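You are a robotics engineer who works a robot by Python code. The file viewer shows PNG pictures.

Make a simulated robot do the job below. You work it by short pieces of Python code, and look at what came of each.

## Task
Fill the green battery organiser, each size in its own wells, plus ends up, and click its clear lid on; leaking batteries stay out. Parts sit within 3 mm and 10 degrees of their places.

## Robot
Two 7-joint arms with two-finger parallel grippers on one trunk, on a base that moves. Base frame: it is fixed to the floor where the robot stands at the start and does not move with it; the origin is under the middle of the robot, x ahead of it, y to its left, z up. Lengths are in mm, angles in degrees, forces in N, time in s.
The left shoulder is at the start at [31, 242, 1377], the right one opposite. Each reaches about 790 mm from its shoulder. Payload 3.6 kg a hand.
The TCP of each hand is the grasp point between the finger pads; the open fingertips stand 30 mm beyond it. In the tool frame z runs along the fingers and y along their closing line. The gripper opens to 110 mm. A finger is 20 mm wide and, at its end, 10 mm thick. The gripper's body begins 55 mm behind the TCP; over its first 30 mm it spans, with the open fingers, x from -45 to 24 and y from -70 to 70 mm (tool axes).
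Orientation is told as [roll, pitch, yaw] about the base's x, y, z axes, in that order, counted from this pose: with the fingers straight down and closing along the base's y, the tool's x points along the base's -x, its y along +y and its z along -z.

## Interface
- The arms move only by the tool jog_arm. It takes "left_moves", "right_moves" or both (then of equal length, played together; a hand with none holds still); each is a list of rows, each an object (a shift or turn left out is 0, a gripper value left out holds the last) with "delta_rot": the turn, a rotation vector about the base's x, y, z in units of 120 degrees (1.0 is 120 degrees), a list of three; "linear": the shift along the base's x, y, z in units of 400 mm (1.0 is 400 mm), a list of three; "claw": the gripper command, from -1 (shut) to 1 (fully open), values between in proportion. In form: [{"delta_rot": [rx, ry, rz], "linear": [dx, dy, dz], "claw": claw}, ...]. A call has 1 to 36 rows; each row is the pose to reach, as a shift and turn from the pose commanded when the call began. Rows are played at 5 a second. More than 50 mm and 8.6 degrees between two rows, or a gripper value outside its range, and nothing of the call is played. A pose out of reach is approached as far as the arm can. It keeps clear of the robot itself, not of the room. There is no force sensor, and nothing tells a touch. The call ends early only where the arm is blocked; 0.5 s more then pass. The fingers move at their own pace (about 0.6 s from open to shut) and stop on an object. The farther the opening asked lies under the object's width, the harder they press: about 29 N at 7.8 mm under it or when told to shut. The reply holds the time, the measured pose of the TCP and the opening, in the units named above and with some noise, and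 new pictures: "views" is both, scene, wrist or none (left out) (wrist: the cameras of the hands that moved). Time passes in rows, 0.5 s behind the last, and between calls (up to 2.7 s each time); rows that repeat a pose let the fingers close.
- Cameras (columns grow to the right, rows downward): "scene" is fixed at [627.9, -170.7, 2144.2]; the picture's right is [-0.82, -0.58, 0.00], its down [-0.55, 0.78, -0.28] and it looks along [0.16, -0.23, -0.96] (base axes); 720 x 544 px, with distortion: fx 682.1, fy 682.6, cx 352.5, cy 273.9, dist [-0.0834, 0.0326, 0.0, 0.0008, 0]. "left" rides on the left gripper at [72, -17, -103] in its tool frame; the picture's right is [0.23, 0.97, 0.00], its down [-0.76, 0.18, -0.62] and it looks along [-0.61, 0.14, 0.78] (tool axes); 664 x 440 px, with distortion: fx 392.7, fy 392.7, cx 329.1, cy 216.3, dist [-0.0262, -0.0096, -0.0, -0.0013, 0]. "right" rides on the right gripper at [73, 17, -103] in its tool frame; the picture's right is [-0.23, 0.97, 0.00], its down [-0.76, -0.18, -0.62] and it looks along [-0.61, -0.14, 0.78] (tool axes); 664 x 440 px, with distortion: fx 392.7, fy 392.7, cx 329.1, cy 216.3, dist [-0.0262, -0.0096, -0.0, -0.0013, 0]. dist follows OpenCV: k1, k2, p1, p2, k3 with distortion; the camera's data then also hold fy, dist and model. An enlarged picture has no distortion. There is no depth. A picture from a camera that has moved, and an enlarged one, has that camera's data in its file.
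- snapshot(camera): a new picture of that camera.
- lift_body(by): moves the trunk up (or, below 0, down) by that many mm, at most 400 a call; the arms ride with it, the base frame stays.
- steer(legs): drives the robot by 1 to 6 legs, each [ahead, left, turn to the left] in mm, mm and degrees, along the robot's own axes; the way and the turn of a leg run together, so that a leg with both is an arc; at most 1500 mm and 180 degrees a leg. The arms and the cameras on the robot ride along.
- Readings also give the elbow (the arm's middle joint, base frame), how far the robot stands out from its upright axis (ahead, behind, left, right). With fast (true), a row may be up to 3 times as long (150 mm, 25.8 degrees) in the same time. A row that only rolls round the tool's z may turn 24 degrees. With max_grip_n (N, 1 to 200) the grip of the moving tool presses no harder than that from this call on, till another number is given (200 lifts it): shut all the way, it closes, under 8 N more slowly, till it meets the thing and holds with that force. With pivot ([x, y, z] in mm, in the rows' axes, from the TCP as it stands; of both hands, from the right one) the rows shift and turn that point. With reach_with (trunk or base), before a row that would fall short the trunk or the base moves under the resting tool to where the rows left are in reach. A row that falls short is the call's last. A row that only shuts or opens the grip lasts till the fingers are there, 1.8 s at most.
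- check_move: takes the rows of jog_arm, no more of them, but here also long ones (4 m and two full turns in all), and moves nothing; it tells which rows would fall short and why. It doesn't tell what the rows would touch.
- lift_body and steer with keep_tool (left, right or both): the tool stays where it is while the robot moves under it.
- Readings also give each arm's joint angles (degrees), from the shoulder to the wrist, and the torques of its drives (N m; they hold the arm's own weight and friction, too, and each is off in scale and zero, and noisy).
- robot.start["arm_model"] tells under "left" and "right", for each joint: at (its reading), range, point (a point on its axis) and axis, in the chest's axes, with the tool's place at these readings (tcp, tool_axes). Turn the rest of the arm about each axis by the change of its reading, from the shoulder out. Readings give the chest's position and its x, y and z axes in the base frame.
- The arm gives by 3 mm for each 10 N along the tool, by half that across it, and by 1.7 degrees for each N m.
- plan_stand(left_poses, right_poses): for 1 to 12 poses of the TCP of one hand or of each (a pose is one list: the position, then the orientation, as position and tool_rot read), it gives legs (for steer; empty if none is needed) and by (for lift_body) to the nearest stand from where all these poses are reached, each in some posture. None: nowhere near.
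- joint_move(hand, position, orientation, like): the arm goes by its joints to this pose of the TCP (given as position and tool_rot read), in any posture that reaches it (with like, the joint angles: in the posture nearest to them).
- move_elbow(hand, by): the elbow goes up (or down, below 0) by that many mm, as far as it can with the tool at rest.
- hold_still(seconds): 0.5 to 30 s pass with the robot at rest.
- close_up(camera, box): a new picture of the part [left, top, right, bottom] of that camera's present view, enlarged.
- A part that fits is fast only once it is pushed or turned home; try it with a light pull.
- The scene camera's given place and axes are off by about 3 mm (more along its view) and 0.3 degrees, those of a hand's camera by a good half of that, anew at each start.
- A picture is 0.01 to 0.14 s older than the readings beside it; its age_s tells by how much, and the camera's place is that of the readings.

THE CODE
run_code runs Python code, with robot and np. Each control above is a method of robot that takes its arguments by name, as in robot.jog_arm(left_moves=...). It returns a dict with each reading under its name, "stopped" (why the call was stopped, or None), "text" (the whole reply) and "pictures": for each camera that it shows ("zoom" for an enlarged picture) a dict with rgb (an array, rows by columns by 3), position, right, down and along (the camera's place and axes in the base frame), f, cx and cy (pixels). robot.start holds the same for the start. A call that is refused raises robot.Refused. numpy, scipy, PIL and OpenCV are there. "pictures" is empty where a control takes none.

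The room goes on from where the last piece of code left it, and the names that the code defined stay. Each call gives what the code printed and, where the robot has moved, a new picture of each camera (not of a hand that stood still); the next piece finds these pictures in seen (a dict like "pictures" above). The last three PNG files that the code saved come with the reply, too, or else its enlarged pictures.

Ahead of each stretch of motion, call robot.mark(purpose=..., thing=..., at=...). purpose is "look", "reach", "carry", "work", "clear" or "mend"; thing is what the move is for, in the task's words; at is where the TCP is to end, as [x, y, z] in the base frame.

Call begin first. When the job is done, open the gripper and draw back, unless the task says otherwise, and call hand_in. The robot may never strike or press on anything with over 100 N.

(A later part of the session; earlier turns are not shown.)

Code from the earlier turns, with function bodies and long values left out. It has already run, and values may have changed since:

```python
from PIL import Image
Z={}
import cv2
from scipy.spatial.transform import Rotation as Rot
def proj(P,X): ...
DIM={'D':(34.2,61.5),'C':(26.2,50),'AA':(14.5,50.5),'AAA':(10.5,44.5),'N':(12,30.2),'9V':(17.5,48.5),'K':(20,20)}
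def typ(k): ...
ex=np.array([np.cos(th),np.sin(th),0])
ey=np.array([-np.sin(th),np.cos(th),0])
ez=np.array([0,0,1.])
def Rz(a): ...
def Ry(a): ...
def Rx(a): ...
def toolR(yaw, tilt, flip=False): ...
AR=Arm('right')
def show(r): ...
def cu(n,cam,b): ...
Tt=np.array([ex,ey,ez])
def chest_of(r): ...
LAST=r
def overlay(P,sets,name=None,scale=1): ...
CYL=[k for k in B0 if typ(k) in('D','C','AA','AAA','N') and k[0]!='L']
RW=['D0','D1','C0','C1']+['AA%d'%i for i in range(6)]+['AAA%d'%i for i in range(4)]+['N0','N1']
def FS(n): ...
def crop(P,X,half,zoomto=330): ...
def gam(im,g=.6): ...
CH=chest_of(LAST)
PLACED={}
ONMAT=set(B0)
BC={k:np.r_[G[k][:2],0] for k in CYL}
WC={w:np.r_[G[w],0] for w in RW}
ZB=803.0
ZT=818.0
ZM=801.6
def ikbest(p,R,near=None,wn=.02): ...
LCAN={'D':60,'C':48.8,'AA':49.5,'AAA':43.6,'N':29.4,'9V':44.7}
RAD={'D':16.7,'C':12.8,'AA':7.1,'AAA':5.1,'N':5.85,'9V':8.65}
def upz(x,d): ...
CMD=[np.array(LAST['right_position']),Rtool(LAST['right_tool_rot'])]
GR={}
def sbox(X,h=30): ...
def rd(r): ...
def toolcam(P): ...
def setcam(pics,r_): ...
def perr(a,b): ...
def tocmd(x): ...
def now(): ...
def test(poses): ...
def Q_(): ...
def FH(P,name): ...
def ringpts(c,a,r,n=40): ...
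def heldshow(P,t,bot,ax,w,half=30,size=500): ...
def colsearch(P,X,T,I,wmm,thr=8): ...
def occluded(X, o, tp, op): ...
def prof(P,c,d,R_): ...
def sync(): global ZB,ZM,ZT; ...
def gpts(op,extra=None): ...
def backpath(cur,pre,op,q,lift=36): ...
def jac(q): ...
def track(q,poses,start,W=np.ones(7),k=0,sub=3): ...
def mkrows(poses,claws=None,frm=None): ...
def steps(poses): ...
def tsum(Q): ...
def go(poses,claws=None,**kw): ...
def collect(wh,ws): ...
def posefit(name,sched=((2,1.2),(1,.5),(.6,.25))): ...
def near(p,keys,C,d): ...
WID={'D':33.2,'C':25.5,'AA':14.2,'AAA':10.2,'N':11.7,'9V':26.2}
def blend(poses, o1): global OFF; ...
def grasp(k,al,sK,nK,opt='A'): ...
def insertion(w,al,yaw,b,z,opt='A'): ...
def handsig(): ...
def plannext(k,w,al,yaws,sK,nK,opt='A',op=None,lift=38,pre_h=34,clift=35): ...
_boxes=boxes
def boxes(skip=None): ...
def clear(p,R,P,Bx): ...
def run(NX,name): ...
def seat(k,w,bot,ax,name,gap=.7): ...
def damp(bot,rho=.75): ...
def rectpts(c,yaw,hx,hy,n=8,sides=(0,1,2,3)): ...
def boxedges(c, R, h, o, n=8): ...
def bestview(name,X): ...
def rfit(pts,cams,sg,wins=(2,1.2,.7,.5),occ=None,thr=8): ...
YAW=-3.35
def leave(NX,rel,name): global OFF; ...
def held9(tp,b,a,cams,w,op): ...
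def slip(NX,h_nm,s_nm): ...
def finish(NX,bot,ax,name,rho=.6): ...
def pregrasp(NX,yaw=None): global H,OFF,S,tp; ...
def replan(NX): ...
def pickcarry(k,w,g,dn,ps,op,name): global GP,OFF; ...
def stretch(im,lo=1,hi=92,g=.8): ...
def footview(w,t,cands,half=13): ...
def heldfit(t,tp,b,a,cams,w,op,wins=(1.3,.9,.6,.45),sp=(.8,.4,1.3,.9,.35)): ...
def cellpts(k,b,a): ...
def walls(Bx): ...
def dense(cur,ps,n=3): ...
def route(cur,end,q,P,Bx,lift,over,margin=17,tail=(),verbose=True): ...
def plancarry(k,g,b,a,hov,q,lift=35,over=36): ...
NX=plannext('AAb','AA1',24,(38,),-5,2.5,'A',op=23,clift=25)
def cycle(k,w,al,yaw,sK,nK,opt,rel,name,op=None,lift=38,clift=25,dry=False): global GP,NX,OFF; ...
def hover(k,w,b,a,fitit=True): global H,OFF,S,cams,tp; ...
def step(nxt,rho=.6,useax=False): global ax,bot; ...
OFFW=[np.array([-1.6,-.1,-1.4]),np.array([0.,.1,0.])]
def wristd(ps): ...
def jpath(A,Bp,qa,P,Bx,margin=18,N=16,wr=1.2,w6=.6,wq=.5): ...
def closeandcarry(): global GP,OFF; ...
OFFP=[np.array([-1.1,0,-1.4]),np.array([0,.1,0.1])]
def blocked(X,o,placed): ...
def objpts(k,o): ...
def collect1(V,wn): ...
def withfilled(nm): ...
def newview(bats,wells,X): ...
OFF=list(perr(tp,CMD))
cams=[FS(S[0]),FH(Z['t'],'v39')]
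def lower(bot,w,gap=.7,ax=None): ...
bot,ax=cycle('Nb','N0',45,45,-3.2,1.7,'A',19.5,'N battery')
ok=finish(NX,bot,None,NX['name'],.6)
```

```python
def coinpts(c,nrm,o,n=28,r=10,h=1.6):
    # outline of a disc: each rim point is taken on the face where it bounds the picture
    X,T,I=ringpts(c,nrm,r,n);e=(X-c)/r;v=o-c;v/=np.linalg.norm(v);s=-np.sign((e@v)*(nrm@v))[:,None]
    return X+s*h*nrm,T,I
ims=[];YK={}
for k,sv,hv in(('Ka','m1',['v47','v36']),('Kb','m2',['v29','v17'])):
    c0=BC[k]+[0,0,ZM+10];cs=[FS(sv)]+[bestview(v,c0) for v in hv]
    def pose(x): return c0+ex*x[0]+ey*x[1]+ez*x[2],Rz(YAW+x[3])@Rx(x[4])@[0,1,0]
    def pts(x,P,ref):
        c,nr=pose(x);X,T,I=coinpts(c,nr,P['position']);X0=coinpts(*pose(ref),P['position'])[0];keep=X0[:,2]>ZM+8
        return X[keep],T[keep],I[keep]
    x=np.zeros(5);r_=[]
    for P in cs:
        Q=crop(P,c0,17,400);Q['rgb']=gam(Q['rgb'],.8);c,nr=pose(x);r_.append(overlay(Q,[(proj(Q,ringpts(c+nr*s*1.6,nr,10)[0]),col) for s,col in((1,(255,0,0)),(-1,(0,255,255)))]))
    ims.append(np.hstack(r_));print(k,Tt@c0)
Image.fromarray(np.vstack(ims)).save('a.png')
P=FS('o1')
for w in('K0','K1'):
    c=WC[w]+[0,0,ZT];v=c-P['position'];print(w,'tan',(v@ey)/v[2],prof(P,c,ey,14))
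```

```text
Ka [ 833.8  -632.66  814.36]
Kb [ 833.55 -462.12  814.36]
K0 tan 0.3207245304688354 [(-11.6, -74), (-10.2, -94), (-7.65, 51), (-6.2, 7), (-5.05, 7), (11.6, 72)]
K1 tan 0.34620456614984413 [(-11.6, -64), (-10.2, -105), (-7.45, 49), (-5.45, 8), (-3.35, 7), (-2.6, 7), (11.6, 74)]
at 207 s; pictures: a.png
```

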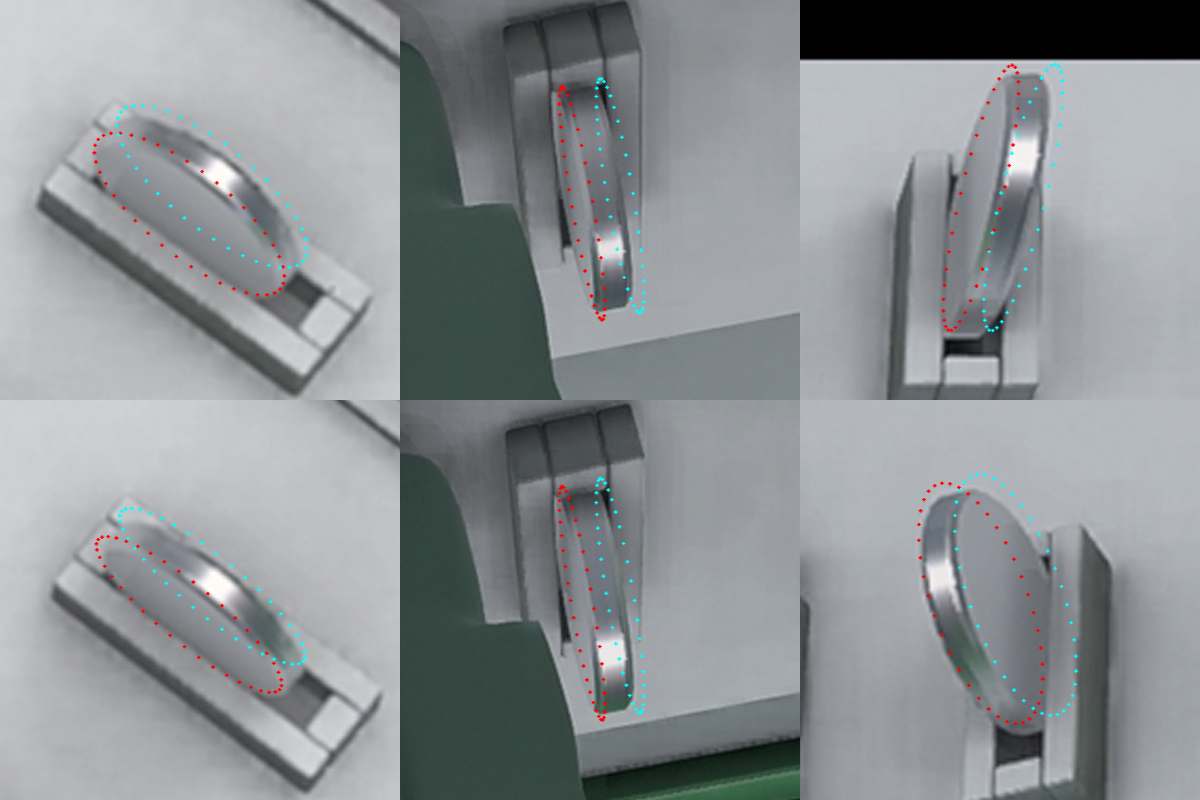

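```python
BC['Ka']=BC['Ka']+ex*-.6+ey*.5;BC['Kb']=BC['Kb']+ex*-1.2+ey*.35
WID['K']=3.2;RAD['K']=10;LCAN['K']=20
_boxes0=_boxes
def _boxes(skip=None):
    Bx=_boxes0(skip);n=len(PLACED)
    for i,(w,k) in enumerate(PLACED.items()):
        if typ(k)=='K': c=Tt@WC[w];Bx[len(Bx)-n+i]=[c[0]-2.5,c[0]+2.5,c[1]-10,c[1]+10,790,ZT+11]
    return Bx
def coincycle(k,w,al,rel,op,dry=False):
    global NX,OFF,GP
    c=BC[k]+[0,0,ZM+10];R=toolR(YAW,-al,True);K=c+Rz(YAW)@[5.5,0,.8];g=(K-R@[10,0,30],R);b=R.T@(c-g[0]);cur=now()
    bk,Qt=route(cur,upz(g,7),Q_(),gpts(max(op,rel)),boxes(k),38,26,tail=[g]);ok=route.dm>9;bk=bk+[upz(g,1.5),g]
    print('grasp clearance',clear(g[0][None],g[1][None],gpts(op),boxes(k)[1:])[0].min())
    Ri=Rz(-90)@R;hov=(WC[w]+[0,0,ZT+16]-Ri@b,Ri);se=upz(hov,-14.5)
    P=gpts(3.2,b+np.array([[10*np.cos(a),0,10*np.sin(a)] for a in np.arange(10)*np.pi/5]))
    print('seated clearance',clear(se[0][None],se[1][None],gpts(rel),boxes(k)[2:])[0].min(),clear(se[0][None],se[1][None],gpts(rel),boxes(k)[:2])[0].min())
    ps,Q2=route(g,upz(hov,4),Qt[-1],P,boxes(k),22,26,tail=[hov,se]);ps=ps+[hov];ok=ok and route.dm>9
    msg=test(bk+ps+[se]);print(msg[:250])
    if dry or not(ok and msg.startswith('every')): print('NOT RUN');return False
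    NX=dict(k=k,w=w,g=g,b=b,ps=ps,op=op,name='coin cell',opt='A')
    n=next(i for i,x in enumerate(bk) if x[0][2]>cur[0][2]+30)+2
    rows=[cur]+blend(bk,OFFP);rows[0]=now();cl=([rel]*(n+1)+[op]*50)[:len(rows)]
    robot.mark(purpose='reach',thing='coin cell',at=g[0].tolist());go(rows,cl)
    nm,H,S=newview([x for x in CYL if x in ONMAT],[],WC[list(PLACED)[-1]]+[0,0,840]);NX['nm']=nm
    u,v=proj(toolcam(GR[nm]['full']),b)[0];P=cu('t','right',[u-75,v-50,u+75,v+50]);Pt=toolcam(P);ny=np.array([0,1.,0])
    Image.fromarray(S[0]['rgb']).save('a.png');overlay(Pt,[(proj(Pt,ringpts(b+ny*s*1.6,ny,10)[0]),col) for s,col in((1,(255,0,0)),(-1,(0,255,255)))],'b.png');return True
for k,w in(('Ka','K1'),('Kb','K1')): coincycle(k,w,28,19,15,dry=True)
```

```text
rows 23 clear [6, 12, 17, 17, 18, 25, 15, 14, 15, 17, 14, 14, 16, 22, 19, 18, 18, 21, 26, 33, 40, 33, 21] tracked end [ -31.   86.  -27.   84.  132.  -62. -141.] min margin [16. 51. 85. 16. 24. 51. 26.] q6max -54
grasp clearance 43.485090013646754
seated clearance 35.69372436665467 2.2999999999999545
rows 21 clear [8, 21, 23, 21, 17, 18, 23, 26, 27, 27, 27, 26, 25, 20, 17, 17, 23, 33, 38, 22, 10] tracked end [  91.  125. -172.  118.  226.   -1. -211.] min margin [ 32.  21. -25.  17. -64.  89. -41.] q6max -1
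every row is in reach
NOT RUN
rows 18 clear [7, 12, 14, 16, 13, 13, 24, 31, 36, 37, 37, 38, 38, 37, 37, 37, 33, 21] tracked end [   3.   68.  -35.   91.  114.  -87. -102.] min margin [24. 71. 85. 12. 48. 76. 70.] q6max -76
grasp clearance 45.2607369100717
seated clearance 35.69372436665467 2.2999999999999545
rows 16 clear [9, 21, 29, 32, 22, 16, 16, 17, 21, 23, 18, 17, 26, 41, 22, 10] tracked end [  91.  126. -172.  118.  178.   -1. -164.] min margin [ 46.  20. -25.  16. -17.  77.   7.] q6max -1
right hand would fall short: row 16, 17, 18, 19 (row 16: joint 3, 5 at its end (1 is at the shoulder); short by 7.0 mm and 2.0 degrees; another posture of the arm reaches the last pose; with reach_with the robot looks for a place from which the rows 
NOT RUN
at 207 s; pictures: scene
```

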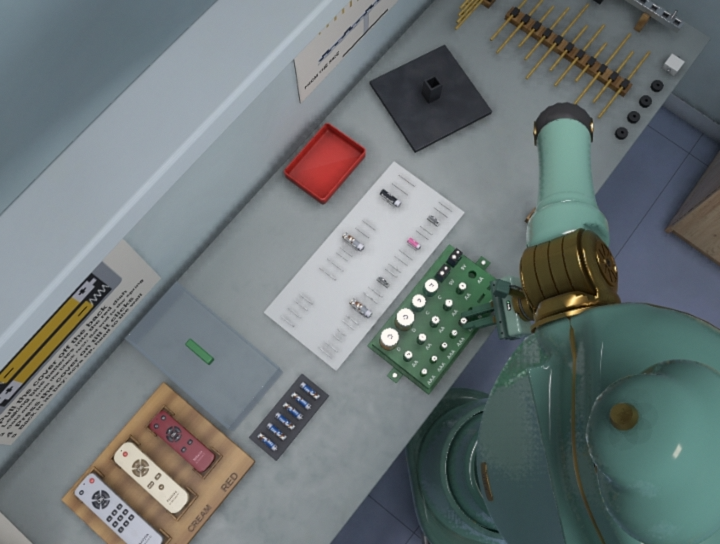

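```python
print(Q_())
for tilt in(-15,0,20,40,50):
  for flip in(False,True):
    R=toolR(YAW+90,tilt,flip);p=WC['K1']+[0,0,ZT+35]-R[:,2]*30
    o=AR.ik(CH[1].T@(p-CH[0]),CH[1].T@R,24)
    if o is None: print(tilt,flip,None);continue
    g_=(o[0][:,5]<0)&(o[0][:,1]<88)&(np.abs(o[0][:,2])<120)
    print(tilt,flip,[q.round().astype(int).tolist() for q in o[0][g_]])
```

```text
[-38.2  62.6 -62.  121.4 -47.8 -78.7 -39.6]
-15 False [[-15, 84, -66, 140, 41, -81, 59], [-59, 73, -16, 140, 44, -87, 47], [-65, 59, -4, 140, 46, -93, 35], [-65, 46, 2, 140, 47, -98, 24], [-64, 32, 8, 140, 47, -104, 12], [-61, 19, 13, 140, 46, -108, 0], [-57, 6, 18, 140, 44, -112, -12], [-52, -7, 25, 140, 41, -114, -26], [-46, -19, 33, 140, 36, -114, -40]]
-15 True [[-14, 84, -66, 140, 41, -81, -120], [-59, 73, -16, 140, 44, -87, -133], [-65, 59, -4, 140, 46, -93, -145], [-65, 46, 2, 140, 47, -98, -156], [-64, 32, 8, 140, 47, -104, -168], [-57, 6, 18, 140, 44, -112, 168], [-52, -7, 25, 140, 41, -114, 154], [-46, -19, 33, 140, 36, -114, 140]]
0 False [[-62, -1, 31, 139, 56, -93, -35], [-55, -12, 38, 139, 58, -102, -44], [-45, -22, 47, 139, 58, -110, -53]]
0 True [[-62, -1, 31, 139, 56, -93, 145], [-55, -12, 38, 139, 58, -102, 136], [-45, -22, 47, 139, 58, -110, 127]]
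20 False [[-65, -3, 42, 129, 84, -81, -62], [-55, -12, 50, 129, 86, -96, -63], [-44, -19, 61, 129, 89, -112, -64]]
20 True [[-65, -3, 42, 129, 84, -81, 118], [-55, -12, 50, 129, 86, -96, 117], [-44, -19, 61, 129, 89, -112, 116]]
40 False [[-65, 2, 44, 113, 114, -79, -85], [-56, -6, 53, 113, 113, -96, -79], [-46, -13, 64, 113, 114, -113, -73], [-34, -17, 76, 113, 117, -133, -65], [-22, -19, 88, 113, 127, -158, -51]]
40 True [[-65, 2, 44, 113, 114, -79, 95], [-56, -6, 53, 113, 113, -96, 101], [-46, -13, 64, 113, 114, -113, 107], [-34, -17, 76, 113, 117, -133, 115], [-22, -19, 88, 113, 127, -158, 129]]
50 False [[5, 82, -119, 103, -91, -75, 163], [-65, 6, 41, 103, 130, -82, -95], [-57, -2, 51, 103, 126, -97, -86], [-47, -8, 62, 103, 126, -114, -78], [-36, -13, 74, 103, 128, -133, -68], [-25, -15, 86, 103, 139, -160, -50]]
50 True [[5, 82, -119, 103, -91, -75, -17], [-65, 6, 41, 103, 130, -82, 85], [-57, -2, 51, 103, 126, -97, 94], [-47, -8, 62, 103, 126, -114, 102], [-36, -13, 74, 103, 128, -133, 112], [-25, -15, 86, 103, 139, -160, 130]]
at 207 s; pictures: none, as the robot has not moved
```

```python
CH0=CH;x0,y0,h0=LAST['robot x, y, heading']
def chest_b(lift):
    b=np.interp(lift,[-120,-65,0,100],[32,22,11,0]);pit=np.interp(lift,[-120,-65,0,100],[5.2,3.4,1.8,0])
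    return np.array([x0,y0,1377+lift])+Rz(h0)@[b,0,0],Rz(h0)@Ry(pit)
print(chest_b(-65)[0],CH[0])
for lift in(15,55):
  CH=chest_b(lift);print('lift',lift)
  for tilt in(-15,0,15):
    R=toolR(YAW+90,tilt,False);p=WC['K1']+[0,0,ZT+35]-R[:,2]*30
    o=AR.ik(CH[1].T@(p-CH[0]),CH[1].T@R,24);g_=(o[0][:,5]<0)&(o[0][:,1]<88)&(np.abs(o[0][:,2])<120)
    print(tilt,[q.round().astype(int).tolist() for q in o[0][g_]])
  for nm,(p,R) in {'Ka':(BC['Ka']+[0,0,845],toolR(YAW,0,True)),'Kb':(BC['Kb']+[0,0,845],toolR(YAW,0,True)),'Na':grasp('Na',30,-2,1.6)[0],'AAa':grasp('AAa',28,-5,2.3)[0]}.items():
    q=ikbest(p,R,Q_());print(nm,None if q is None else q.round(0))
CH=CH0
```

```text
[ 364.06 -368.25 1312.  ] [ 363.4 -367.4 1313. ]
lift 15
-15 [[17, 72, -101, 124, 39, -73, 61], [-22, 70, -56, 124, 41, -78, 48], [-43, 60, -29, 124, 42, -84, 36], [-51, 48, -15, 124, 42, -89, 24], [-54, 36, -5, 124, 40, -93, 12], [-54, 23, 3, 124, 38, -96, 0], [-52, 10, 11, 124, 35, -99, -12], [-49, -2, 18, 124, 31, -99, -26], [-44, -14, 27, 124, 26, -99, -40]]
0 [[-24, 78, -64, 123, 14, -51, 56], [-55, 69, -26, 123, 22, -52, 37], [-64, 56, -10, 123, 29, -56, 19], [-65, 44, -1, 123, 35, -60, 4], [-65, 31, 7, 123, 40, -66, -10], [-62, 19, 14, 123, 44, -73, -23], [-58, 6, 21, 123, 46, -79, -34], [-53, -5, 29, 123, 46, -86, -45], [-46, -16, 38, 123, 46, -92, -56]]
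15 [[5, 81, -103, 117, -32, -38, 94], [-56, 76, -35, 117, -23, -29, 70], [-61, 5, 28, 117, 66, -67, -58], [-55, -5, 37, 117, 68, -79, -64], [-46, -14, 47, 117, 68, -90, -70], [-36, -22, 59, 117, 68, -101, -76]]
Ka [ -45.   66.  -10.   91.   69.  -41. -113.]
Kb [ -2.  62. -45.  96.  64. -61. -83.]
Na [-39.   5.  24. 102.  15. -48.  47.]
AAa [-34.  25.  23.  88.  32. -46.  47.]
lift 55
-15 [[20, 66, -106, 114, 38, -67, 60], [-10, 66, -69, 114, 40, -73, 48], [-32, 59, -41, 114, 40, -78, 36], [-43, 48, -24, 114, 39, -83, 24], [-48, 37, -11, 114, 38, -87, 12], [-50, 25, -2, 114, 35, -90, 0], [-49, 13, 7, 114, 32, -92, -12], [-47, 1, 15, 114, 27, -92, -25], [-42, -11, 25, 114, 23, -92, -39], [-36, -21, 35, 114, 18, -90, -53]]
0 [[-4, 73, -85, 114, 12, -48, 59], [-37, 68, -45, 114, 19, -49, 40], [-52, 57, -23, 114, 27, -51, 22], [-57, 46, -10, 114, 32, -56, 6], [-59, 34, 0, 114, 37, -61, -9], [-58, 22, 8, 114, 40, -66, -22], [-55, 10, 16, 114, 42, -72, -34], [-51, -2, 25, 114, 42, -78, -45], [-45, -12, 34, 114, 42, -83, -57], [-37, -21, 46, 114, 40, -88, -68]]
15 [[15, 74, -115, 108, -34, -39, 102], [-28, 74, -65, 108, -28, -29, 79], [-53, 66, -32, 108, -10, -23, 47], [-62, 55, -14, 108, 18, -22, 9], [-65, 43, -3, 108, 41, -28, -21], [-64, 32, 6, 108, 53, -38, -39], [-62, 20, 15, 108, 60, -48, -51], [-58, 9, 23, 108, 63, -59, -59], [-53, -1, 32, 108, 64, -70, -66], [-46, -11, 42, 108, 64, -81, -73], [-37, -18, 54, 108, 63, -91, -79]]
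Ka [ -35.   57.  -14.   81.   69.  -43. -121.]
Kb [ -2.  55. -44.  86.  62. -59. -90.]
Na [-36.   9.  19.  92.   8. -40.  54.]
AAa [-25.  16.  30.  77.  31. -43.  28.]
at 207 s; pictures: none, as the robot has not moved
```

```python
robot.mark(purpose='clear',thing='N battery',at=(now()[0]+[0,0,90]).tolist())
go([now()],[19.5])
r=robot.lift_body(by=90);LAST=r;show(r)
CMD=[CMD[0]+[0,0,90],CMD[1]];CH=chest_of(r);print('err',*perr(rd(r),CMD))
nm,H,S=newview([],[w for w in RW if w not in PLACED],WC['N0']+[0,0,830]);tp=posefit(nm,((2.5,1.5),(1.2,.7),(.6,.25)))
Image.fromarray(S[0]['rgb']).save('a.png')
```

```text
1 rows t 207.7 stop None err [-0.41  0.16 -1.04] [-0.07  0.17 -0.15] open 19.5 q [-38.  62. -62. 121. -48. -79. -40.] chest z 1311.4
{'stopped': None, 'clock': 209.4, 'right_position': [606.4, -546.3, 940.6], 'right_tool_rot': [0.0, 44.9, -138.5], 'right_opening': 19.5, 'right_joint angles': [-48.9, 59.2, -48.5, 122.0, -50.4, -69.9, -46.6], 'right_elbow': [627.4, -802.9, 1272.9], 'trunk travel left (down, up)': [-516.0, 247.0], 'robot x, y, heading': [348.4, -383.7, 44.6], 'stands out': [511.0, 327.0, 579.0, 574.0], 'chest position': [355.2, -377.3, 1403.3], 'chest axes': [[0.7143, 0.6994, -0.0233], [-0.6996, 0.7145, -0.0001], [0.0166, 0.0163, 0.9997]]}
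err [-0.11  0.56 -1.94] [-0.07  0.17 -0.15]
v53 n 834 med 0.07 corr [-0.1  -0.07  0.03 -0.13  0.09  0.07] sd [0.3  0.3  0.15] ['AA0', 'AA1', 'AA2', 'AA3', 'AA4', 'AA5', 'AAA0', 'AAA1', 'AAA2', 'AAA3', 'C0', 'C1', 'D0', 'D1', 'N0']
true-cmd [-0.91  0.32 -2.  ] [-0.13  0.28 -0.16]
at 209 s; pictures: scene, right, left, a.png
```

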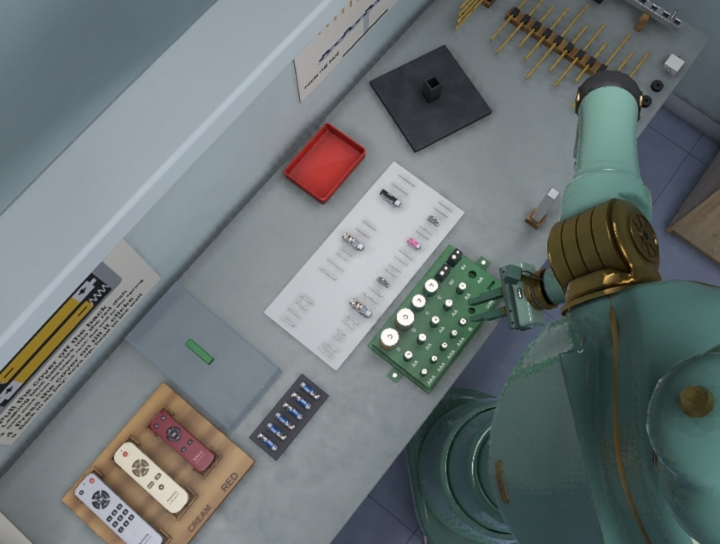

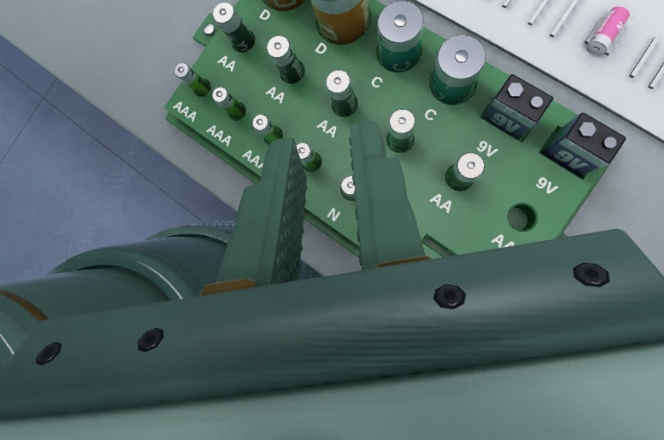

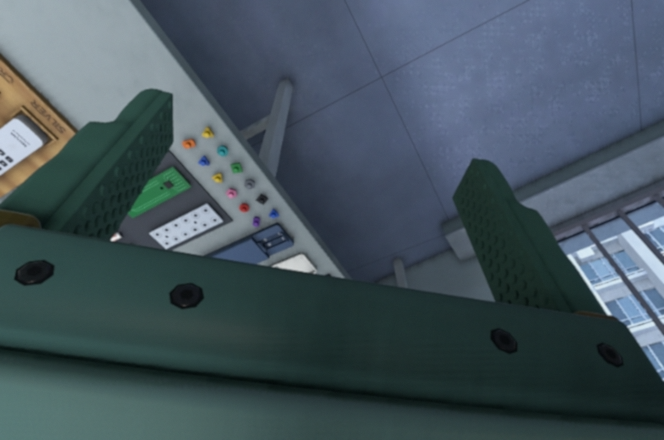

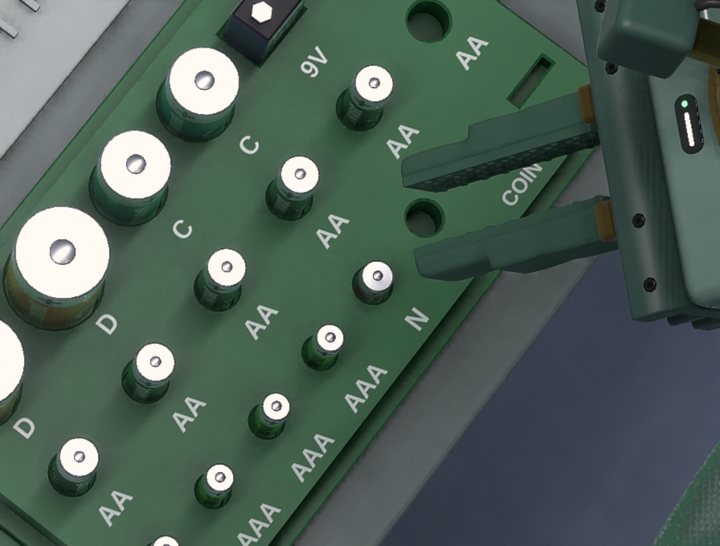

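```python
def coincycle(k,w,al,rel,op,dry=False,lift=38):
    global NX,OFF,GP
    c=BC[k]+[0,0,ZM+10];R=toolR(YAW,al,True);K=c+Rz(YAW)@[-8,0,.9];g=(K-R@[-10,0,30],R);b=R.T@(c-g[0]);cur=now()
    bk,Qt=route(cur,upz(g,7),Q_(),gpts(max(op,rel)),boxes(k),lift,26,tail=[g]);ok=route.dm>9;bk=bk+[upz(g,1.5),g]
    print('grasp clearance',clear(g[0][None],g[1][None],gpts(op),boxes(k)[1:])[0].min())
    Ri=Rz(-90)@R;hov=(WC[w]+[0,0,ZT+16]-Ri@b,Ri);se=upz(hov,-14.5)
    P=gpts(3.2,b+np.array([[10*np.cos(a),0,10*np.sin(a)] for a in np.arange(10)*np.pi/5]))
    print('seated clearance',clear(se[0][None],se[1][None],gpts(12),boxes(k)[2:])[0].min(),clear(se[0][None],se[1][None],gpts(12),boxes(k)[:2])[0].min())
    ps,Q2=route(g,upz(hov,4),Qt[-1],P,boxes(k),22,26,tail=[hov,se]);ps=ps+[hov];ok=ok and route.dm>9 and (np.minimum(Q2-AR.rng[:,0],AR.rng[:,1]-Q2).min()>5)
    msg=test(bk+ps+[se]);print(msg[:250])
    if dry or not(ok and msg.startswith('every')): print('NOT RUN');return False
    NX=dict(k=k,w=w,g=g,b=b,ps=ps,op=op,name='coin cell',opt='B')
    rows=blend(bk,OFFP)
    if lift>10:
        n=next(i for i,x in enumerate(bk) if x[0][2]>cur[0][2]+30)+2;rows=[now()]+rows;cl=([rel]*(n+1)+[op]*50)[:len(rows)]
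    else: cl=[op]*len(rows)
    robot.mark(purpose='reach',thing='coin cell',at=g[0].tolist());go(rows,cl)
    nm,H,S=newview([x for x in CYL if x in ONMAT],[],WC[list(PLACED)[-1]]+[0,0,840]);NX['nm']=nm
    u,v=proj(toolcam(GR[nm]['full']),b)[0];P=cu('t','right',[u-75,v-50,u+75,v+50]);Pt=toolcam(P);ny=np.array([0,1.,0])
    Image.fromarray(S[0]['rgb']).save('a.png');overlay(Pt,[(proj(Pt,ringpts(b+ny*s*1.6,ny,10)[0]),col) for s,col in((1,(255,0,0)),(-1,(0,255,255)))],'b.png');return True
OFF=list(perr(tp,CMD))
for k in('Ka','Kb'): coincycle(k,'K1',14,19.5,14,dry=True,lift=1)
```

```text
rows 11 clear [60, 47, 38, 33, 25, 17, 17, 31, 45, 32, 21] tracked end [-33.  74. -40.  95.  15. -32. -54.] min margin [ 16.  67. 100.  22. 116.  94. 118.] q6max -32
grasp clearance 44.04398992935137
seated clearance 32.19047534277906 2.3999999999999773
rows 16 clear [8, 20, 25, 22, 16, 17, 18, 19, 16, 18, 25, 28, 31, 33, 22, 10] tracked end [-43.  51. -26. 114.  38. -79.  25.] min margin [ 17.  69. 108.  20. 123.  81. 122.] q6max -33
every row is in reach
NOT RUN
rows 11 clear [57, 46, 37, 28, 19, 16, 23, 32, 46, 32, 21] tracked end [-14.  55. -35. 100.  38. -65. -70.] min margin [ 18.  78. 100.  21. 117.  94. 102.] q6max -65
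grasp clearance 34.281042073565665
seated clearance 32.19047534277906 2.3999999999999773
rows 16 clear [8, 22, 32, 35, 25, 20, 17, 16, 17, 16, 17, 18, 26, 35, 22, 10] tracked end [-48.  41. -15. 114.  37. -83.  15.] min margin [ 13.  64. 113.  19. 123.  76. 103.] q6max -67
every row is in reach
NOT RUN
at 209 s; pictures: scene
```

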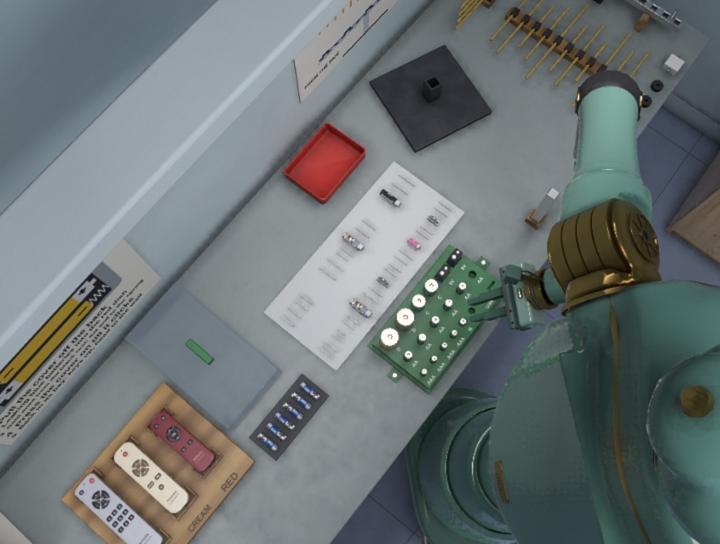

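```python
import inspect
print(now())
print(PLACED, ONMAT)
r=robot.snapshot(camera='scene')
from PIL import Image
Image.fromarray(r['pictures']['scene']['rgb']).save('a.png')
r=robot.snapshot(camera='right')
Image.fromarray(r['pictures']['right']['rgb']).save('b.png')
```

```text
least_squares (fun, x0, jac='2-point', bounds=(-inf, inf), method='trf', ftol=1e-08, xtol=1e-08, gtol=1e-08, x_scale=None, loss='linear', f_scale=1.0, diff_step=None, tr_solver=None, tr_options=None, jac_sparsity=None, max_nfev=None, verbose=0, args=(), kwargs=None, callback=None, workers=None)
ray (P, u, v)
proj (P, X)
onz (P, u, v, z)
tri (*obs)
typ (k)
Rtool (rpy)
rpy_of (R)
totool (P, u, v, axis, val)
Rz (a)
Ry (a)
Rx (a)
toolR (yaw, tilt, flip=False)
pose6 (p, R)
rotm (a, q)
chest (X, Y, h, lift)
torso_d (Pc)
score (arm, ch, p, R, full=False)
pk (exx, eyy, z, tilt, flip)
ins (exx, eyy, z, yaw, al, flip=True)
row (p0, R0_, p, R, claw=None)
need (arm, ch, al=25)
interp (a, b, n)
post (arm, ch, p, R, n=72)
chain (arm, ch, path, step=22, q0=None)
up (x, d)
trans (a, b, n=16)
carry (a, b, zc, n=16)
tests (al=26)
ev (ch, L)
C_ (exx, eyy, z, s, al, w, zg, yaws, zc)
show (r)
cu (n, cam, b)
tiles (cam, box, zoom)
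seq (items)
_post (arm, ch, p, R, n=72)
chain_sg (ch, path, sg, step=28)
one (b, w, al, yaw)
fam (ch, x, n=72)
fs (ch, x)
pts (x, P, ref)
chest_of (r)
map_coordinates (input, coordinates, output=None, order=3, mode='constant', cval=0.0, prefilter=True)
gaussian_filter (input, sigma, order=0, output=None, mode='reflect', cval=0.0, truncate=4.0, *, radius=None, axes=None)
camM (P)
feat (P, t)
pj (P, o, M, X)
search (P, t, uv, n, w, thr=0.05, signed=True)
cyl_pts (c, a, r, s0, s1, o, n=10)
circ_pts (c, r, n=20)
meas (P, o, M, t, X, T, I, wmm, thr=0.05, signed=True)
corr (P, x)
overlay (P, sets, name=None, scale=1)
tcyl (k)
wtyp (w)
addview (name, pics, hand, bats=None, wells=None)
vcam (V)
bat (k)
objpts (k, o)
deps (V, k)
collect (wh, ws)
ores (V, k, m)
solve (O, c, its=3, fixed=())
vshow (V, name)
fix (P, x)
FS (n)
crop (P, X, half, zoomto=330)
gam (im, g=0.6)
gaussian_filter1d (input, sigma, axis=-1, order=0, output=None, mode='reflect', cval=0.0, truncate=4.0, *, radius=None)
fkv (Q)
fkw (Q)
boxes (skip=None)
gpts (op, extra=None)
clear (p, R, P, Bx)
qscore (Q)
ikbest (p, R, near=None, wn=0.02)
jpath (A, Bp, qa, P, Bx, margin=18, N=16, wr=1.2, w6=0.6, wq=0.5)
timed (path, v=42, w=7.8, v0=14, v1=10, sm=1.0)
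line (a, b, n=6)
mkrows (poses, claws=None, frm=None)
play (poses, claws=None, **kw)
chk (poses)
grasp (k, al, sK, nK, opt='A')
insertion (w, al, yaw, b, z, opt='A')
cellpts (k, b, a)
upz (x, d)
carrypath (k, g, b, a, hov, q, lift=35, over=18)
grab (name, hz=2.2, sbox=None, sz=5.5)
sbox (X, h=30)
refit (sched=((2, 0.8, 1), (0.8, 0.6, 0.35), (0.6, 0.6, 0.25)))
boxlines (x, y, z)
tooldraw (P, pose, sets, name, scale=1)
rd (r)
fingers (op)
fres (x)
toolcam (P)
setcam (pics, r_)
toolpose (name)
perr (a, b)
sync ()
tocmd (x)
now ()
go (poses, claws=None, **kw)
test (poses)
Q_ ()
addhand (name, H, bats, wells)
FH (P, name)
ringpts (c, a, r, n=40)
heldshow (P, t, bot, ax, w, half=30, size=500)
colsearch (P, X, T, I, wmm, thr=8)
occluded (X, o, tp, op)
heldfit (t, tp, b, a, cams, w, op, wins=(1.3, 0.9, 0.6, 0.45), sp=(0.8, 0.4, 1.3, 0.9, 0.35))
find_peaks (x, height=None, threshold=None, distance=None, prominence=None, width=None, wlen=None, rel_height=0.5, plateau_size=None)
prof (P, c, d, R_)
backpath (cur, pre, op, q, lift=36)
lower (bot, w, gap=0.7, ax=None)
jac (q)
track (q, poses, start, W=array([1., 1., 1., 1., 1., 1., 1.]), k=0, sub=3)
steps (poses)
tsum (Q)
posefit (name, sched=((2, 1.2), (1, 0.5), (0.6, 0.25)))
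route (cur, end, q, P, Bx, lift, over, margin=17, tail=(), verbose=True)
collect1 (V, wn)
near (p, keys, C, d)
plancarry (k, g, b, a, hov, q, lift=35, over=36)
newview (bats, wells, X)
blend (poses, o1)
pickcarry (k, w, g, dn, ps, op, name)
hover (k, w, b, a, fitit=True)
handsig ()
seat (k, w, bot, ax, name, gap=0.7)
plannext (k, w, al, yaws, sK, nK, opt='A', op=None, lift=38, pre_h=34, clift=35)
_boxes (skip=None)
leave (NX, rel, name)
pregrasp (NX, yaw=None)
run (NX, name)
damp (bot, rho=0.75)
rectpts (c, yaw, hx, hy, n=8, sides=(0, 1, 2, 3))
boxedges (c, R, h, o, n=8)
bestview (name, X)
rfit (pts, cams, sg, wins=(2, 1.2, 0.7, 0.5), occ=None, thr=8)
held9 (tp, b, a, cams, w, op)
slip (NX, h_nm, s_nm)
finish (NX, bot, ax, name, rho=0.6)
replan (NX)
stretch (im, lo=1, hi=92, g=0.8)
footview (w, t, cands, half=13)
walls (Bx)
dense (cur, ps, n=3)
cycle (k, w, al, yaw, sK, nK, opt, rel, name, op=None, lift=38, clift=25, dry=False)
closeandcarry ()
step (nxt, rho=0.6, useax=False)
wristd (ps)
blocked (X, o, placed)
_objpts (k, o)
_newview (bats, wells, X)
withfilled (nm)
coinpts (c, nrm, o, n=28, r=10, h=1.6)
pose (x)
_boxes0 (skip=None)
chest_b (lift)
(array([ 605.6 , -546.55,  940.54]), array([[ 0.53,  0.66,  0.53],
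       [ 0.47, -0.75,  0.47],
       [ 0.7 , -0.  , -0.71]]))
{'D0': 'Db', 'D1': 'Da', 'C0': 'Cb', 'C1': 'Ca', '9V0': '9Vb', '9V1': '9Va', 'AA0': 'AAf', 'AA1': 'AAb', 'AA2': 'AAe', 'AA3': 'AAd', 'AA4': 'AAc', 'AAA0': 'AAAd', 'AAA1': 'AAAa', 'AAA2': 'AAAc', 'AAA3': 'AAAb', 'N0': 'Nb'} {'L1', 'AAa', 'Ka', 'Na', 'L2', 'Kb'}
at 209 s; pictures: a.png, b.png
```

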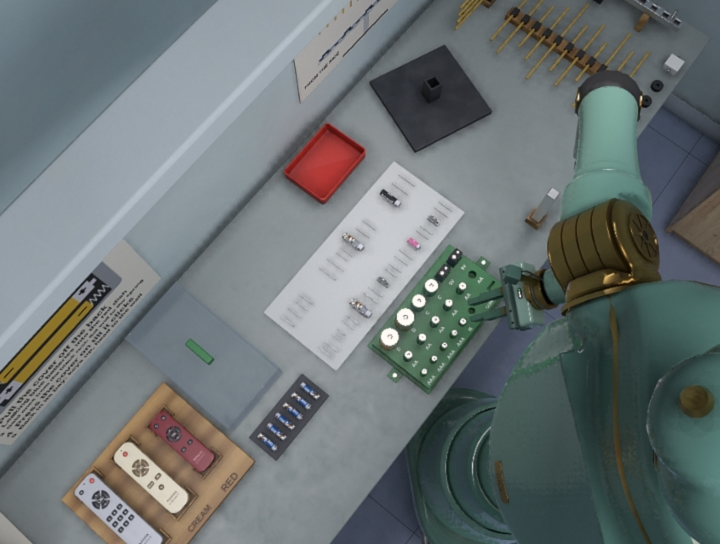

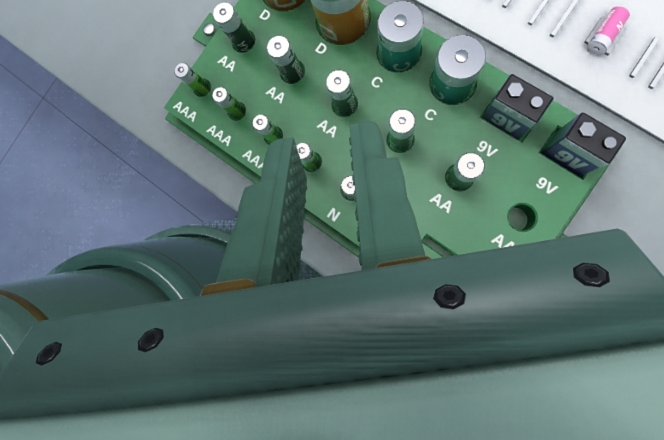

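```python
ims=[]
for k in ['Ka','Kb']:
    P=cu('t','scene',sbox(BC[k]+[0,0,ZM+10],16));ims.append(cv2.resize(P['rgb'],(500,380)))
P=cu('t','scene',sbox((WC['K0']+WC['K1'])/2+[0,0,ZT],35));ims.append(cv2.resize(P['rgb'],(500,380)))
Image.fromarray(np.hstack(ims)).save('a.png')
print(list(Z.keys()))
print(BC['Ka'],BC['Kb'],WC['K0'],WC['K1'],WC['N1'],WC['AA5'],BC['Na'],BC['AAa'])
print(DIM,WID)
for k in ('Kb','Ka'):
    coincycle(k,'K1',14,19.5,14,dry=True,lift=1)
```

```text
['org', 'mat', 'lid', 'm1', 'm2', 'm3', 'r1', 'o1', 'o2', 'g', 'post', 'lid2', 'f1', 'f2', 'base', 'h1', 'h2', 'h3', 'h4', 'h5', 't', 't1', 't2', 'fs', 'fh']
[ 791.86 -683.23    0.  ] [ 801.72 -513.12    0.  ] [ 619.22 -595.43    0.  ] [ 617.24 -629.07    0.  ] [ 621.14 -562.77    0.  ] [ 660.55 -626.95    0.  ] [ 794.61 -616.27    0.  ] [ 891.66 -670.9     0.  ]
{'D': (34.2, 61.5), 'C': (26.2, 50), 'AA': (14.5, 50.5), 'AAA': (10.5, 44.5), 'N': (12, 30.2), '9V': (17.5, 48.5), 'K': (20, 20)} {'D': 33.2, 'C': 25.5, 'AA': 14.2, 'AAA': 10.2, 'N': 11.7, '9V': 26.2, 'K': 3.2}
rows 11 clear [57, 46, 37, 28, 19, 16, 23, 32, 46, 32, 21] tracked end [-14.  55. -35. 100.  38. -65. -70.] min margin [ 18.  78. 100.  21. 117.  94. 102.] q6max -65
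grasp clearance 34.281042073565665
seated clearance 32.19047534277906 2.3999999999999773
rows 16 clear [8, 22, 32, 35, 25, 20, 17, 16, 17, 16, 17, 18, 26, 35, 22, 10] tracked end [-48.  41. -15. 114.  37. -83.  15.] min margin [ 13.  64. 113.  19. 123.  76. 103.] q6max -67
every row is in reach
NOT RUN
rows 11 clear [60, 47, 38, 33, 25, 17, 17, 31, 45, 32, 21] tracked end [-33.  74. -40.  95.  15. -32. -54.] min margin [ 16.  67. 100.  22. 116.  94. 118.] q6max -32
grasp clearance 44.04398992935137
seated clearance 32.19047534277906 2.3999999999999773
rows 16 clear [8, 20, 25, 22, 16, 17, 18, 19, 16, 18, 25, 28, 31, 33, 22, 10] tracked end [-43.  51. -26. 114.  38. -79.  25.] min margin [ 17.  69. 108.  20. 123.  81. 122.] q6max -33
every row is in reach
NOT RUN
at 209 s; pictures: scene, a.png
```

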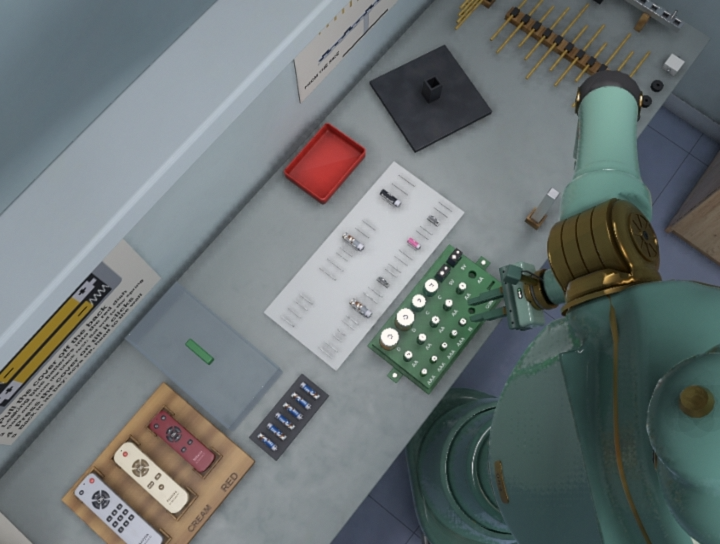

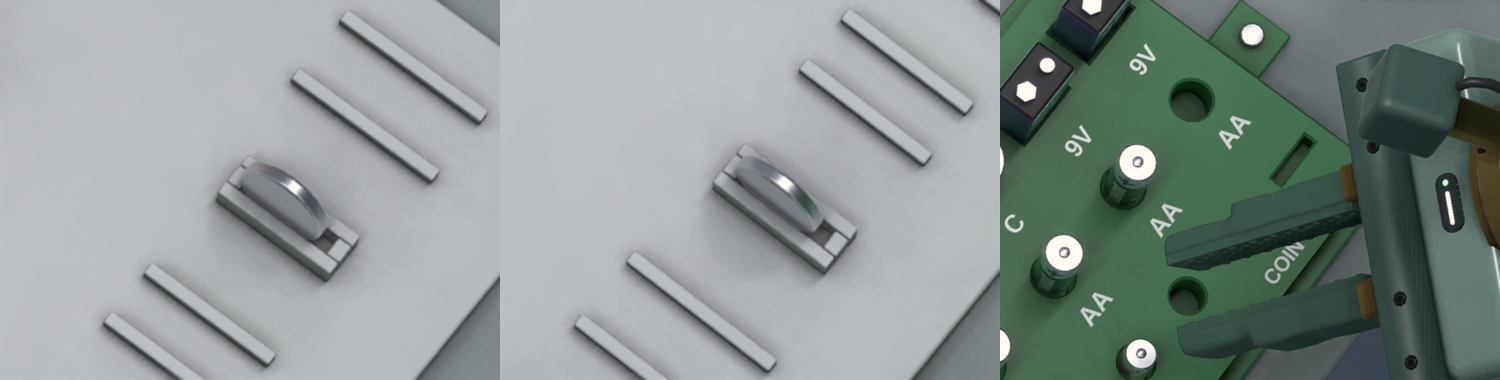

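```python
ok=coincycle('Kb','K1',14,19.5,14,lift=1)
if ok:
    tp=posefit(NX['nm']);print(perr(tp,now()))
```

```text
rows 11 clear [57, 46, 37, 28, 19, 16, 23, 32, 46, 32, 21] tracked end [-14.  55. -35. 100.  38. -65. -70.] min margin [ 18.  78. 100.  21. 117.  94. 102.] q6max -65
grasp clearance 34.281042073565665
seated clearance 32.19047534277906 2.3999999999999773
rows 16 clear [8, 22, 32, 35, 25, 20, 17, 16, 17, 16, 17, 18, 26, 35, 22, 10] tracked end [-48.  41. -15. 114.  37. -83.  15.] min margin [ 13.  64. 113.  19. 123.  76. 103.] q6max -67
every row is in reach
13 rows t 212.2 stop None err [-0.47 -0.2  -1.58] [ 0.01  0.2  -0.05] open 13.8 q [-14.  54. -34. 101.  38. -66. -71.] chest z 1403.4
v54 n 60 med 0.07 corr [-0.02 -0.02  0.01 -0.07  0.2   0.23] sd [0.39 0.31 0.47] ['Na']
true-cmd [-1.21  0.16 -1.89] [ 0.04  0.21 -0.11]
(array([-0.11,  0.16, -0.49]), array([ 0.04,  0.11, -0.21]))
at 212 s; pictures: scene, right, a.png, b.png
```

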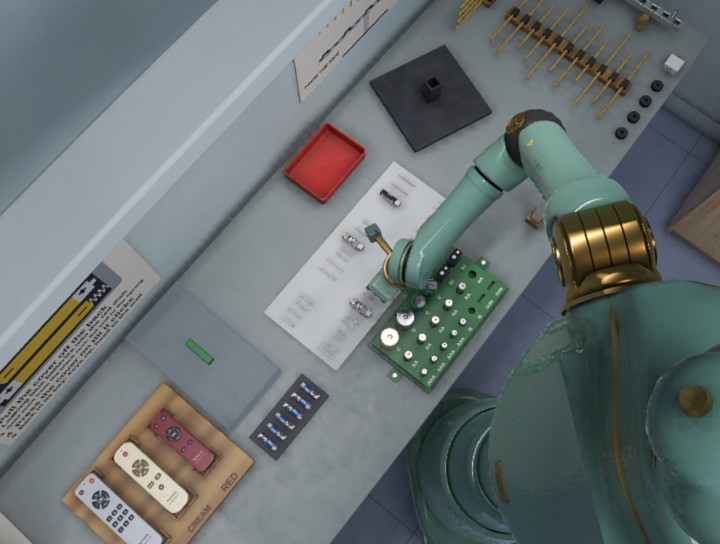

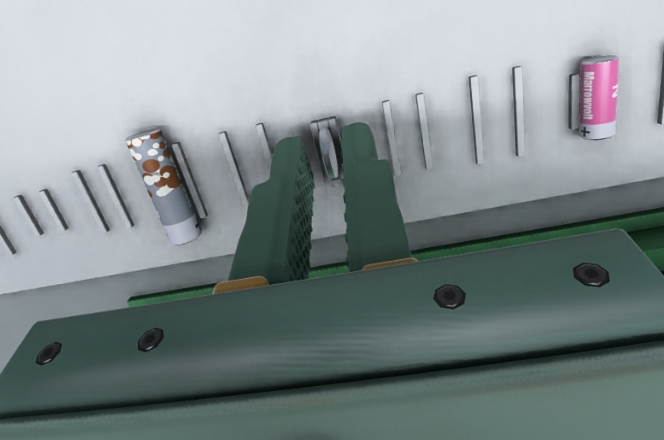

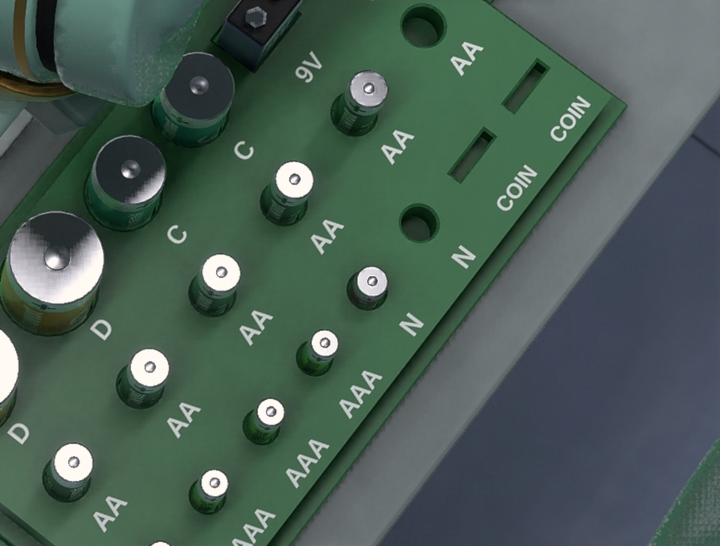

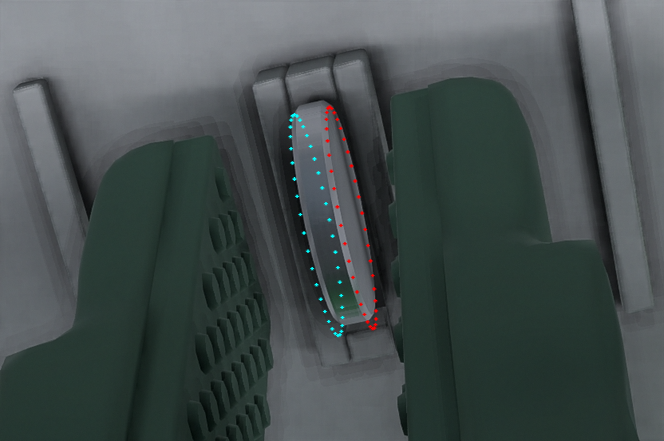

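```python
def coincarry():
    r=go([NX['g']],[0])
    if not -.5<r['right_opening']<4.2: print('ODD OPENING');return False
    msg=test(NX['ps']+[upz(NX['ps'][-1],-15)])
    if not msg.startswith('every'): print('HOLD',msg);return False
    robot.mark(purpose='carry',thing='coin cell to its slot',at=NX['ps'][-1][0].tolist())
    ONMAT.discard(NX['k']);go(blend(NX['ps'],OFFW));return True
def coinlook():
    global tp,OFF,cams,H,S
    w=NX['w'];free=[x for x in RW if x not in PLACED]
    nm,H,S=newview([x for x in CYL if x in ONMAT],free,WC[w]+[0,0,830])
    tp=posefit(nm);print('err',perr(tp,now()))
    u,v=proj(toolcam(GR[nm]['full']),NX['b'])[0];P=cu('t','right',[u-75,v-45,u+75,v+55]);setcam([P],LAST)
    Ps=cu('t2','scene',sbox(WC[w]+[0,0,ZT+5],12))
    cams=[FS(Ps),FH(P,nm)];c=tp[0]+tp[1]@NX['b'];n=tp[1][:,1];ims=[]
    for P in cams:
        Q=crop(P,WC[w]+[0,0,ZT+8],24,640);Q['rgb']=gam(Q['rgb'],.7)
        ims.append(overlay(Q,[(proj(Q,ringpts(c+n*s*1.6,n,10)[0]),col) for s,col in((1,(255,0,0)),(-1,(0,255,255)))]+[(proj(Q,rectpts(WC[w]+[0,0,ZT],YAW,2.2,10.55)[0]),(255,255,0))]))
    Image.fromarray(np.hstack(ims)).save('b.png');Image.fromarray(S[0]['rgb']).save('a.png')
    print('coin-slot (table frame)',Rz(-YAW)@(c-WC[w]-[0,0,ZT]),'normal',Rz(-YAW)@n);return nm
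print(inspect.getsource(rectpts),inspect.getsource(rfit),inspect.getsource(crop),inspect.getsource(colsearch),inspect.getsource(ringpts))
if coincarry(): nm=coinlook()
```

```text
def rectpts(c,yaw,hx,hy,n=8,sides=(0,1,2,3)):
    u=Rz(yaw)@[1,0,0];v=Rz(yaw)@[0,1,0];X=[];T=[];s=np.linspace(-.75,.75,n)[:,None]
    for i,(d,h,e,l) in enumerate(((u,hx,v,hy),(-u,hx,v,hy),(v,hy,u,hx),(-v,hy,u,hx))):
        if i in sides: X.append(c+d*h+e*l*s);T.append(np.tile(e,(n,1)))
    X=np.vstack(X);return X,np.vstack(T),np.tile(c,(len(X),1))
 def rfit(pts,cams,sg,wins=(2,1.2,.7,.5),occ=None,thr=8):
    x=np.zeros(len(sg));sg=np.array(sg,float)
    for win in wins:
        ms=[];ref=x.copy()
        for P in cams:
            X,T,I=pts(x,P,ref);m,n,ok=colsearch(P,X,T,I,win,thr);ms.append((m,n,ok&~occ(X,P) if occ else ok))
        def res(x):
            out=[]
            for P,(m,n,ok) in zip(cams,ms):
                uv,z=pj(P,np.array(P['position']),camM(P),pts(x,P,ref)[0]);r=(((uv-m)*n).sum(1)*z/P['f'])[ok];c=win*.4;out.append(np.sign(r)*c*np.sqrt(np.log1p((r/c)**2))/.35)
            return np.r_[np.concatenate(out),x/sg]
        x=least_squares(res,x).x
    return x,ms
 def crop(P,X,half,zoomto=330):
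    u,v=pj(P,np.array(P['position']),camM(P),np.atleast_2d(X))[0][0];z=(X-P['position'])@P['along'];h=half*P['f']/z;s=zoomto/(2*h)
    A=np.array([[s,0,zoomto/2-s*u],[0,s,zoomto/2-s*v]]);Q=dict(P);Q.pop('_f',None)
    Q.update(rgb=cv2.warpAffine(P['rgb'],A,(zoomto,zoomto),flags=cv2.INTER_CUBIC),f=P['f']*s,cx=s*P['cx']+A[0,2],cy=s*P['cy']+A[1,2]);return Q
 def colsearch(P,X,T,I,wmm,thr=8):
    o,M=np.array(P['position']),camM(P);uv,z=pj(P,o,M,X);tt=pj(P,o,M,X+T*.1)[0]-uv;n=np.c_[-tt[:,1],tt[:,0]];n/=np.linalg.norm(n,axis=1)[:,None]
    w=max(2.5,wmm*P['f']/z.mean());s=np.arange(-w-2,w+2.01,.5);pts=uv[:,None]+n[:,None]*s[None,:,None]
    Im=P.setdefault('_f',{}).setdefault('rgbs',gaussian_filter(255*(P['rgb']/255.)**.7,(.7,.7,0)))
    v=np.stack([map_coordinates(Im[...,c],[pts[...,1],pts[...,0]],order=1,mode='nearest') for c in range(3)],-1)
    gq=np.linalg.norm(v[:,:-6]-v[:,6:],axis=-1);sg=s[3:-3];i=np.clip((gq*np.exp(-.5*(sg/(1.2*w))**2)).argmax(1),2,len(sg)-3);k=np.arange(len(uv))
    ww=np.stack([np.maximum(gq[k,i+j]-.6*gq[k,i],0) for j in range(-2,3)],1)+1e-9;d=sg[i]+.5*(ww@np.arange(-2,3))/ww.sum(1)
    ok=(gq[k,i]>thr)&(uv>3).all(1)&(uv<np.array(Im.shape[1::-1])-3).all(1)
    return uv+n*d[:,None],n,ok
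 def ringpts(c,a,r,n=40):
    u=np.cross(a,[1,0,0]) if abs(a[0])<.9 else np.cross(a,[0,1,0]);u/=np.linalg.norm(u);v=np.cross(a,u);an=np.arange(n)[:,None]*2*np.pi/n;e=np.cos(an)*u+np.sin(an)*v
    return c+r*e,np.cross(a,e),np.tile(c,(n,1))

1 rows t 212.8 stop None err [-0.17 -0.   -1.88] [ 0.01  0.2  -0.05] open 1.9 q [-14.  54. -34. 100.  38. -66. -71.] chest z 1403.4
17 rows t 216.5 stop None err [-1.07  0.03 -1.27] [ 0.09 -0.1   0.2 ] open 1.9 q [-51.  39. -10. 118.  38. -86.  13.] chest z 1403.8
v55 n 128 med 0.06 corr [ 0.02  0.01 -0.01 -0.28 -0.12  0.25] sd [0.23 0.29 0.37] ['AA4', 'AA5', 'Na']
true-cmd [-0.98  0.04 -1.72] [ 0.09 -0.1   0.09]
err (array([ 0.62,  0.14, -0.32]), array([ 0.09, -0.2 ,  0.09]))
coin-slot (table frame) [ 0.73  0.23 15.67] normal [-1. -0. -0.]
at 217 s; pictures: scene, right, b.png, a.png
```

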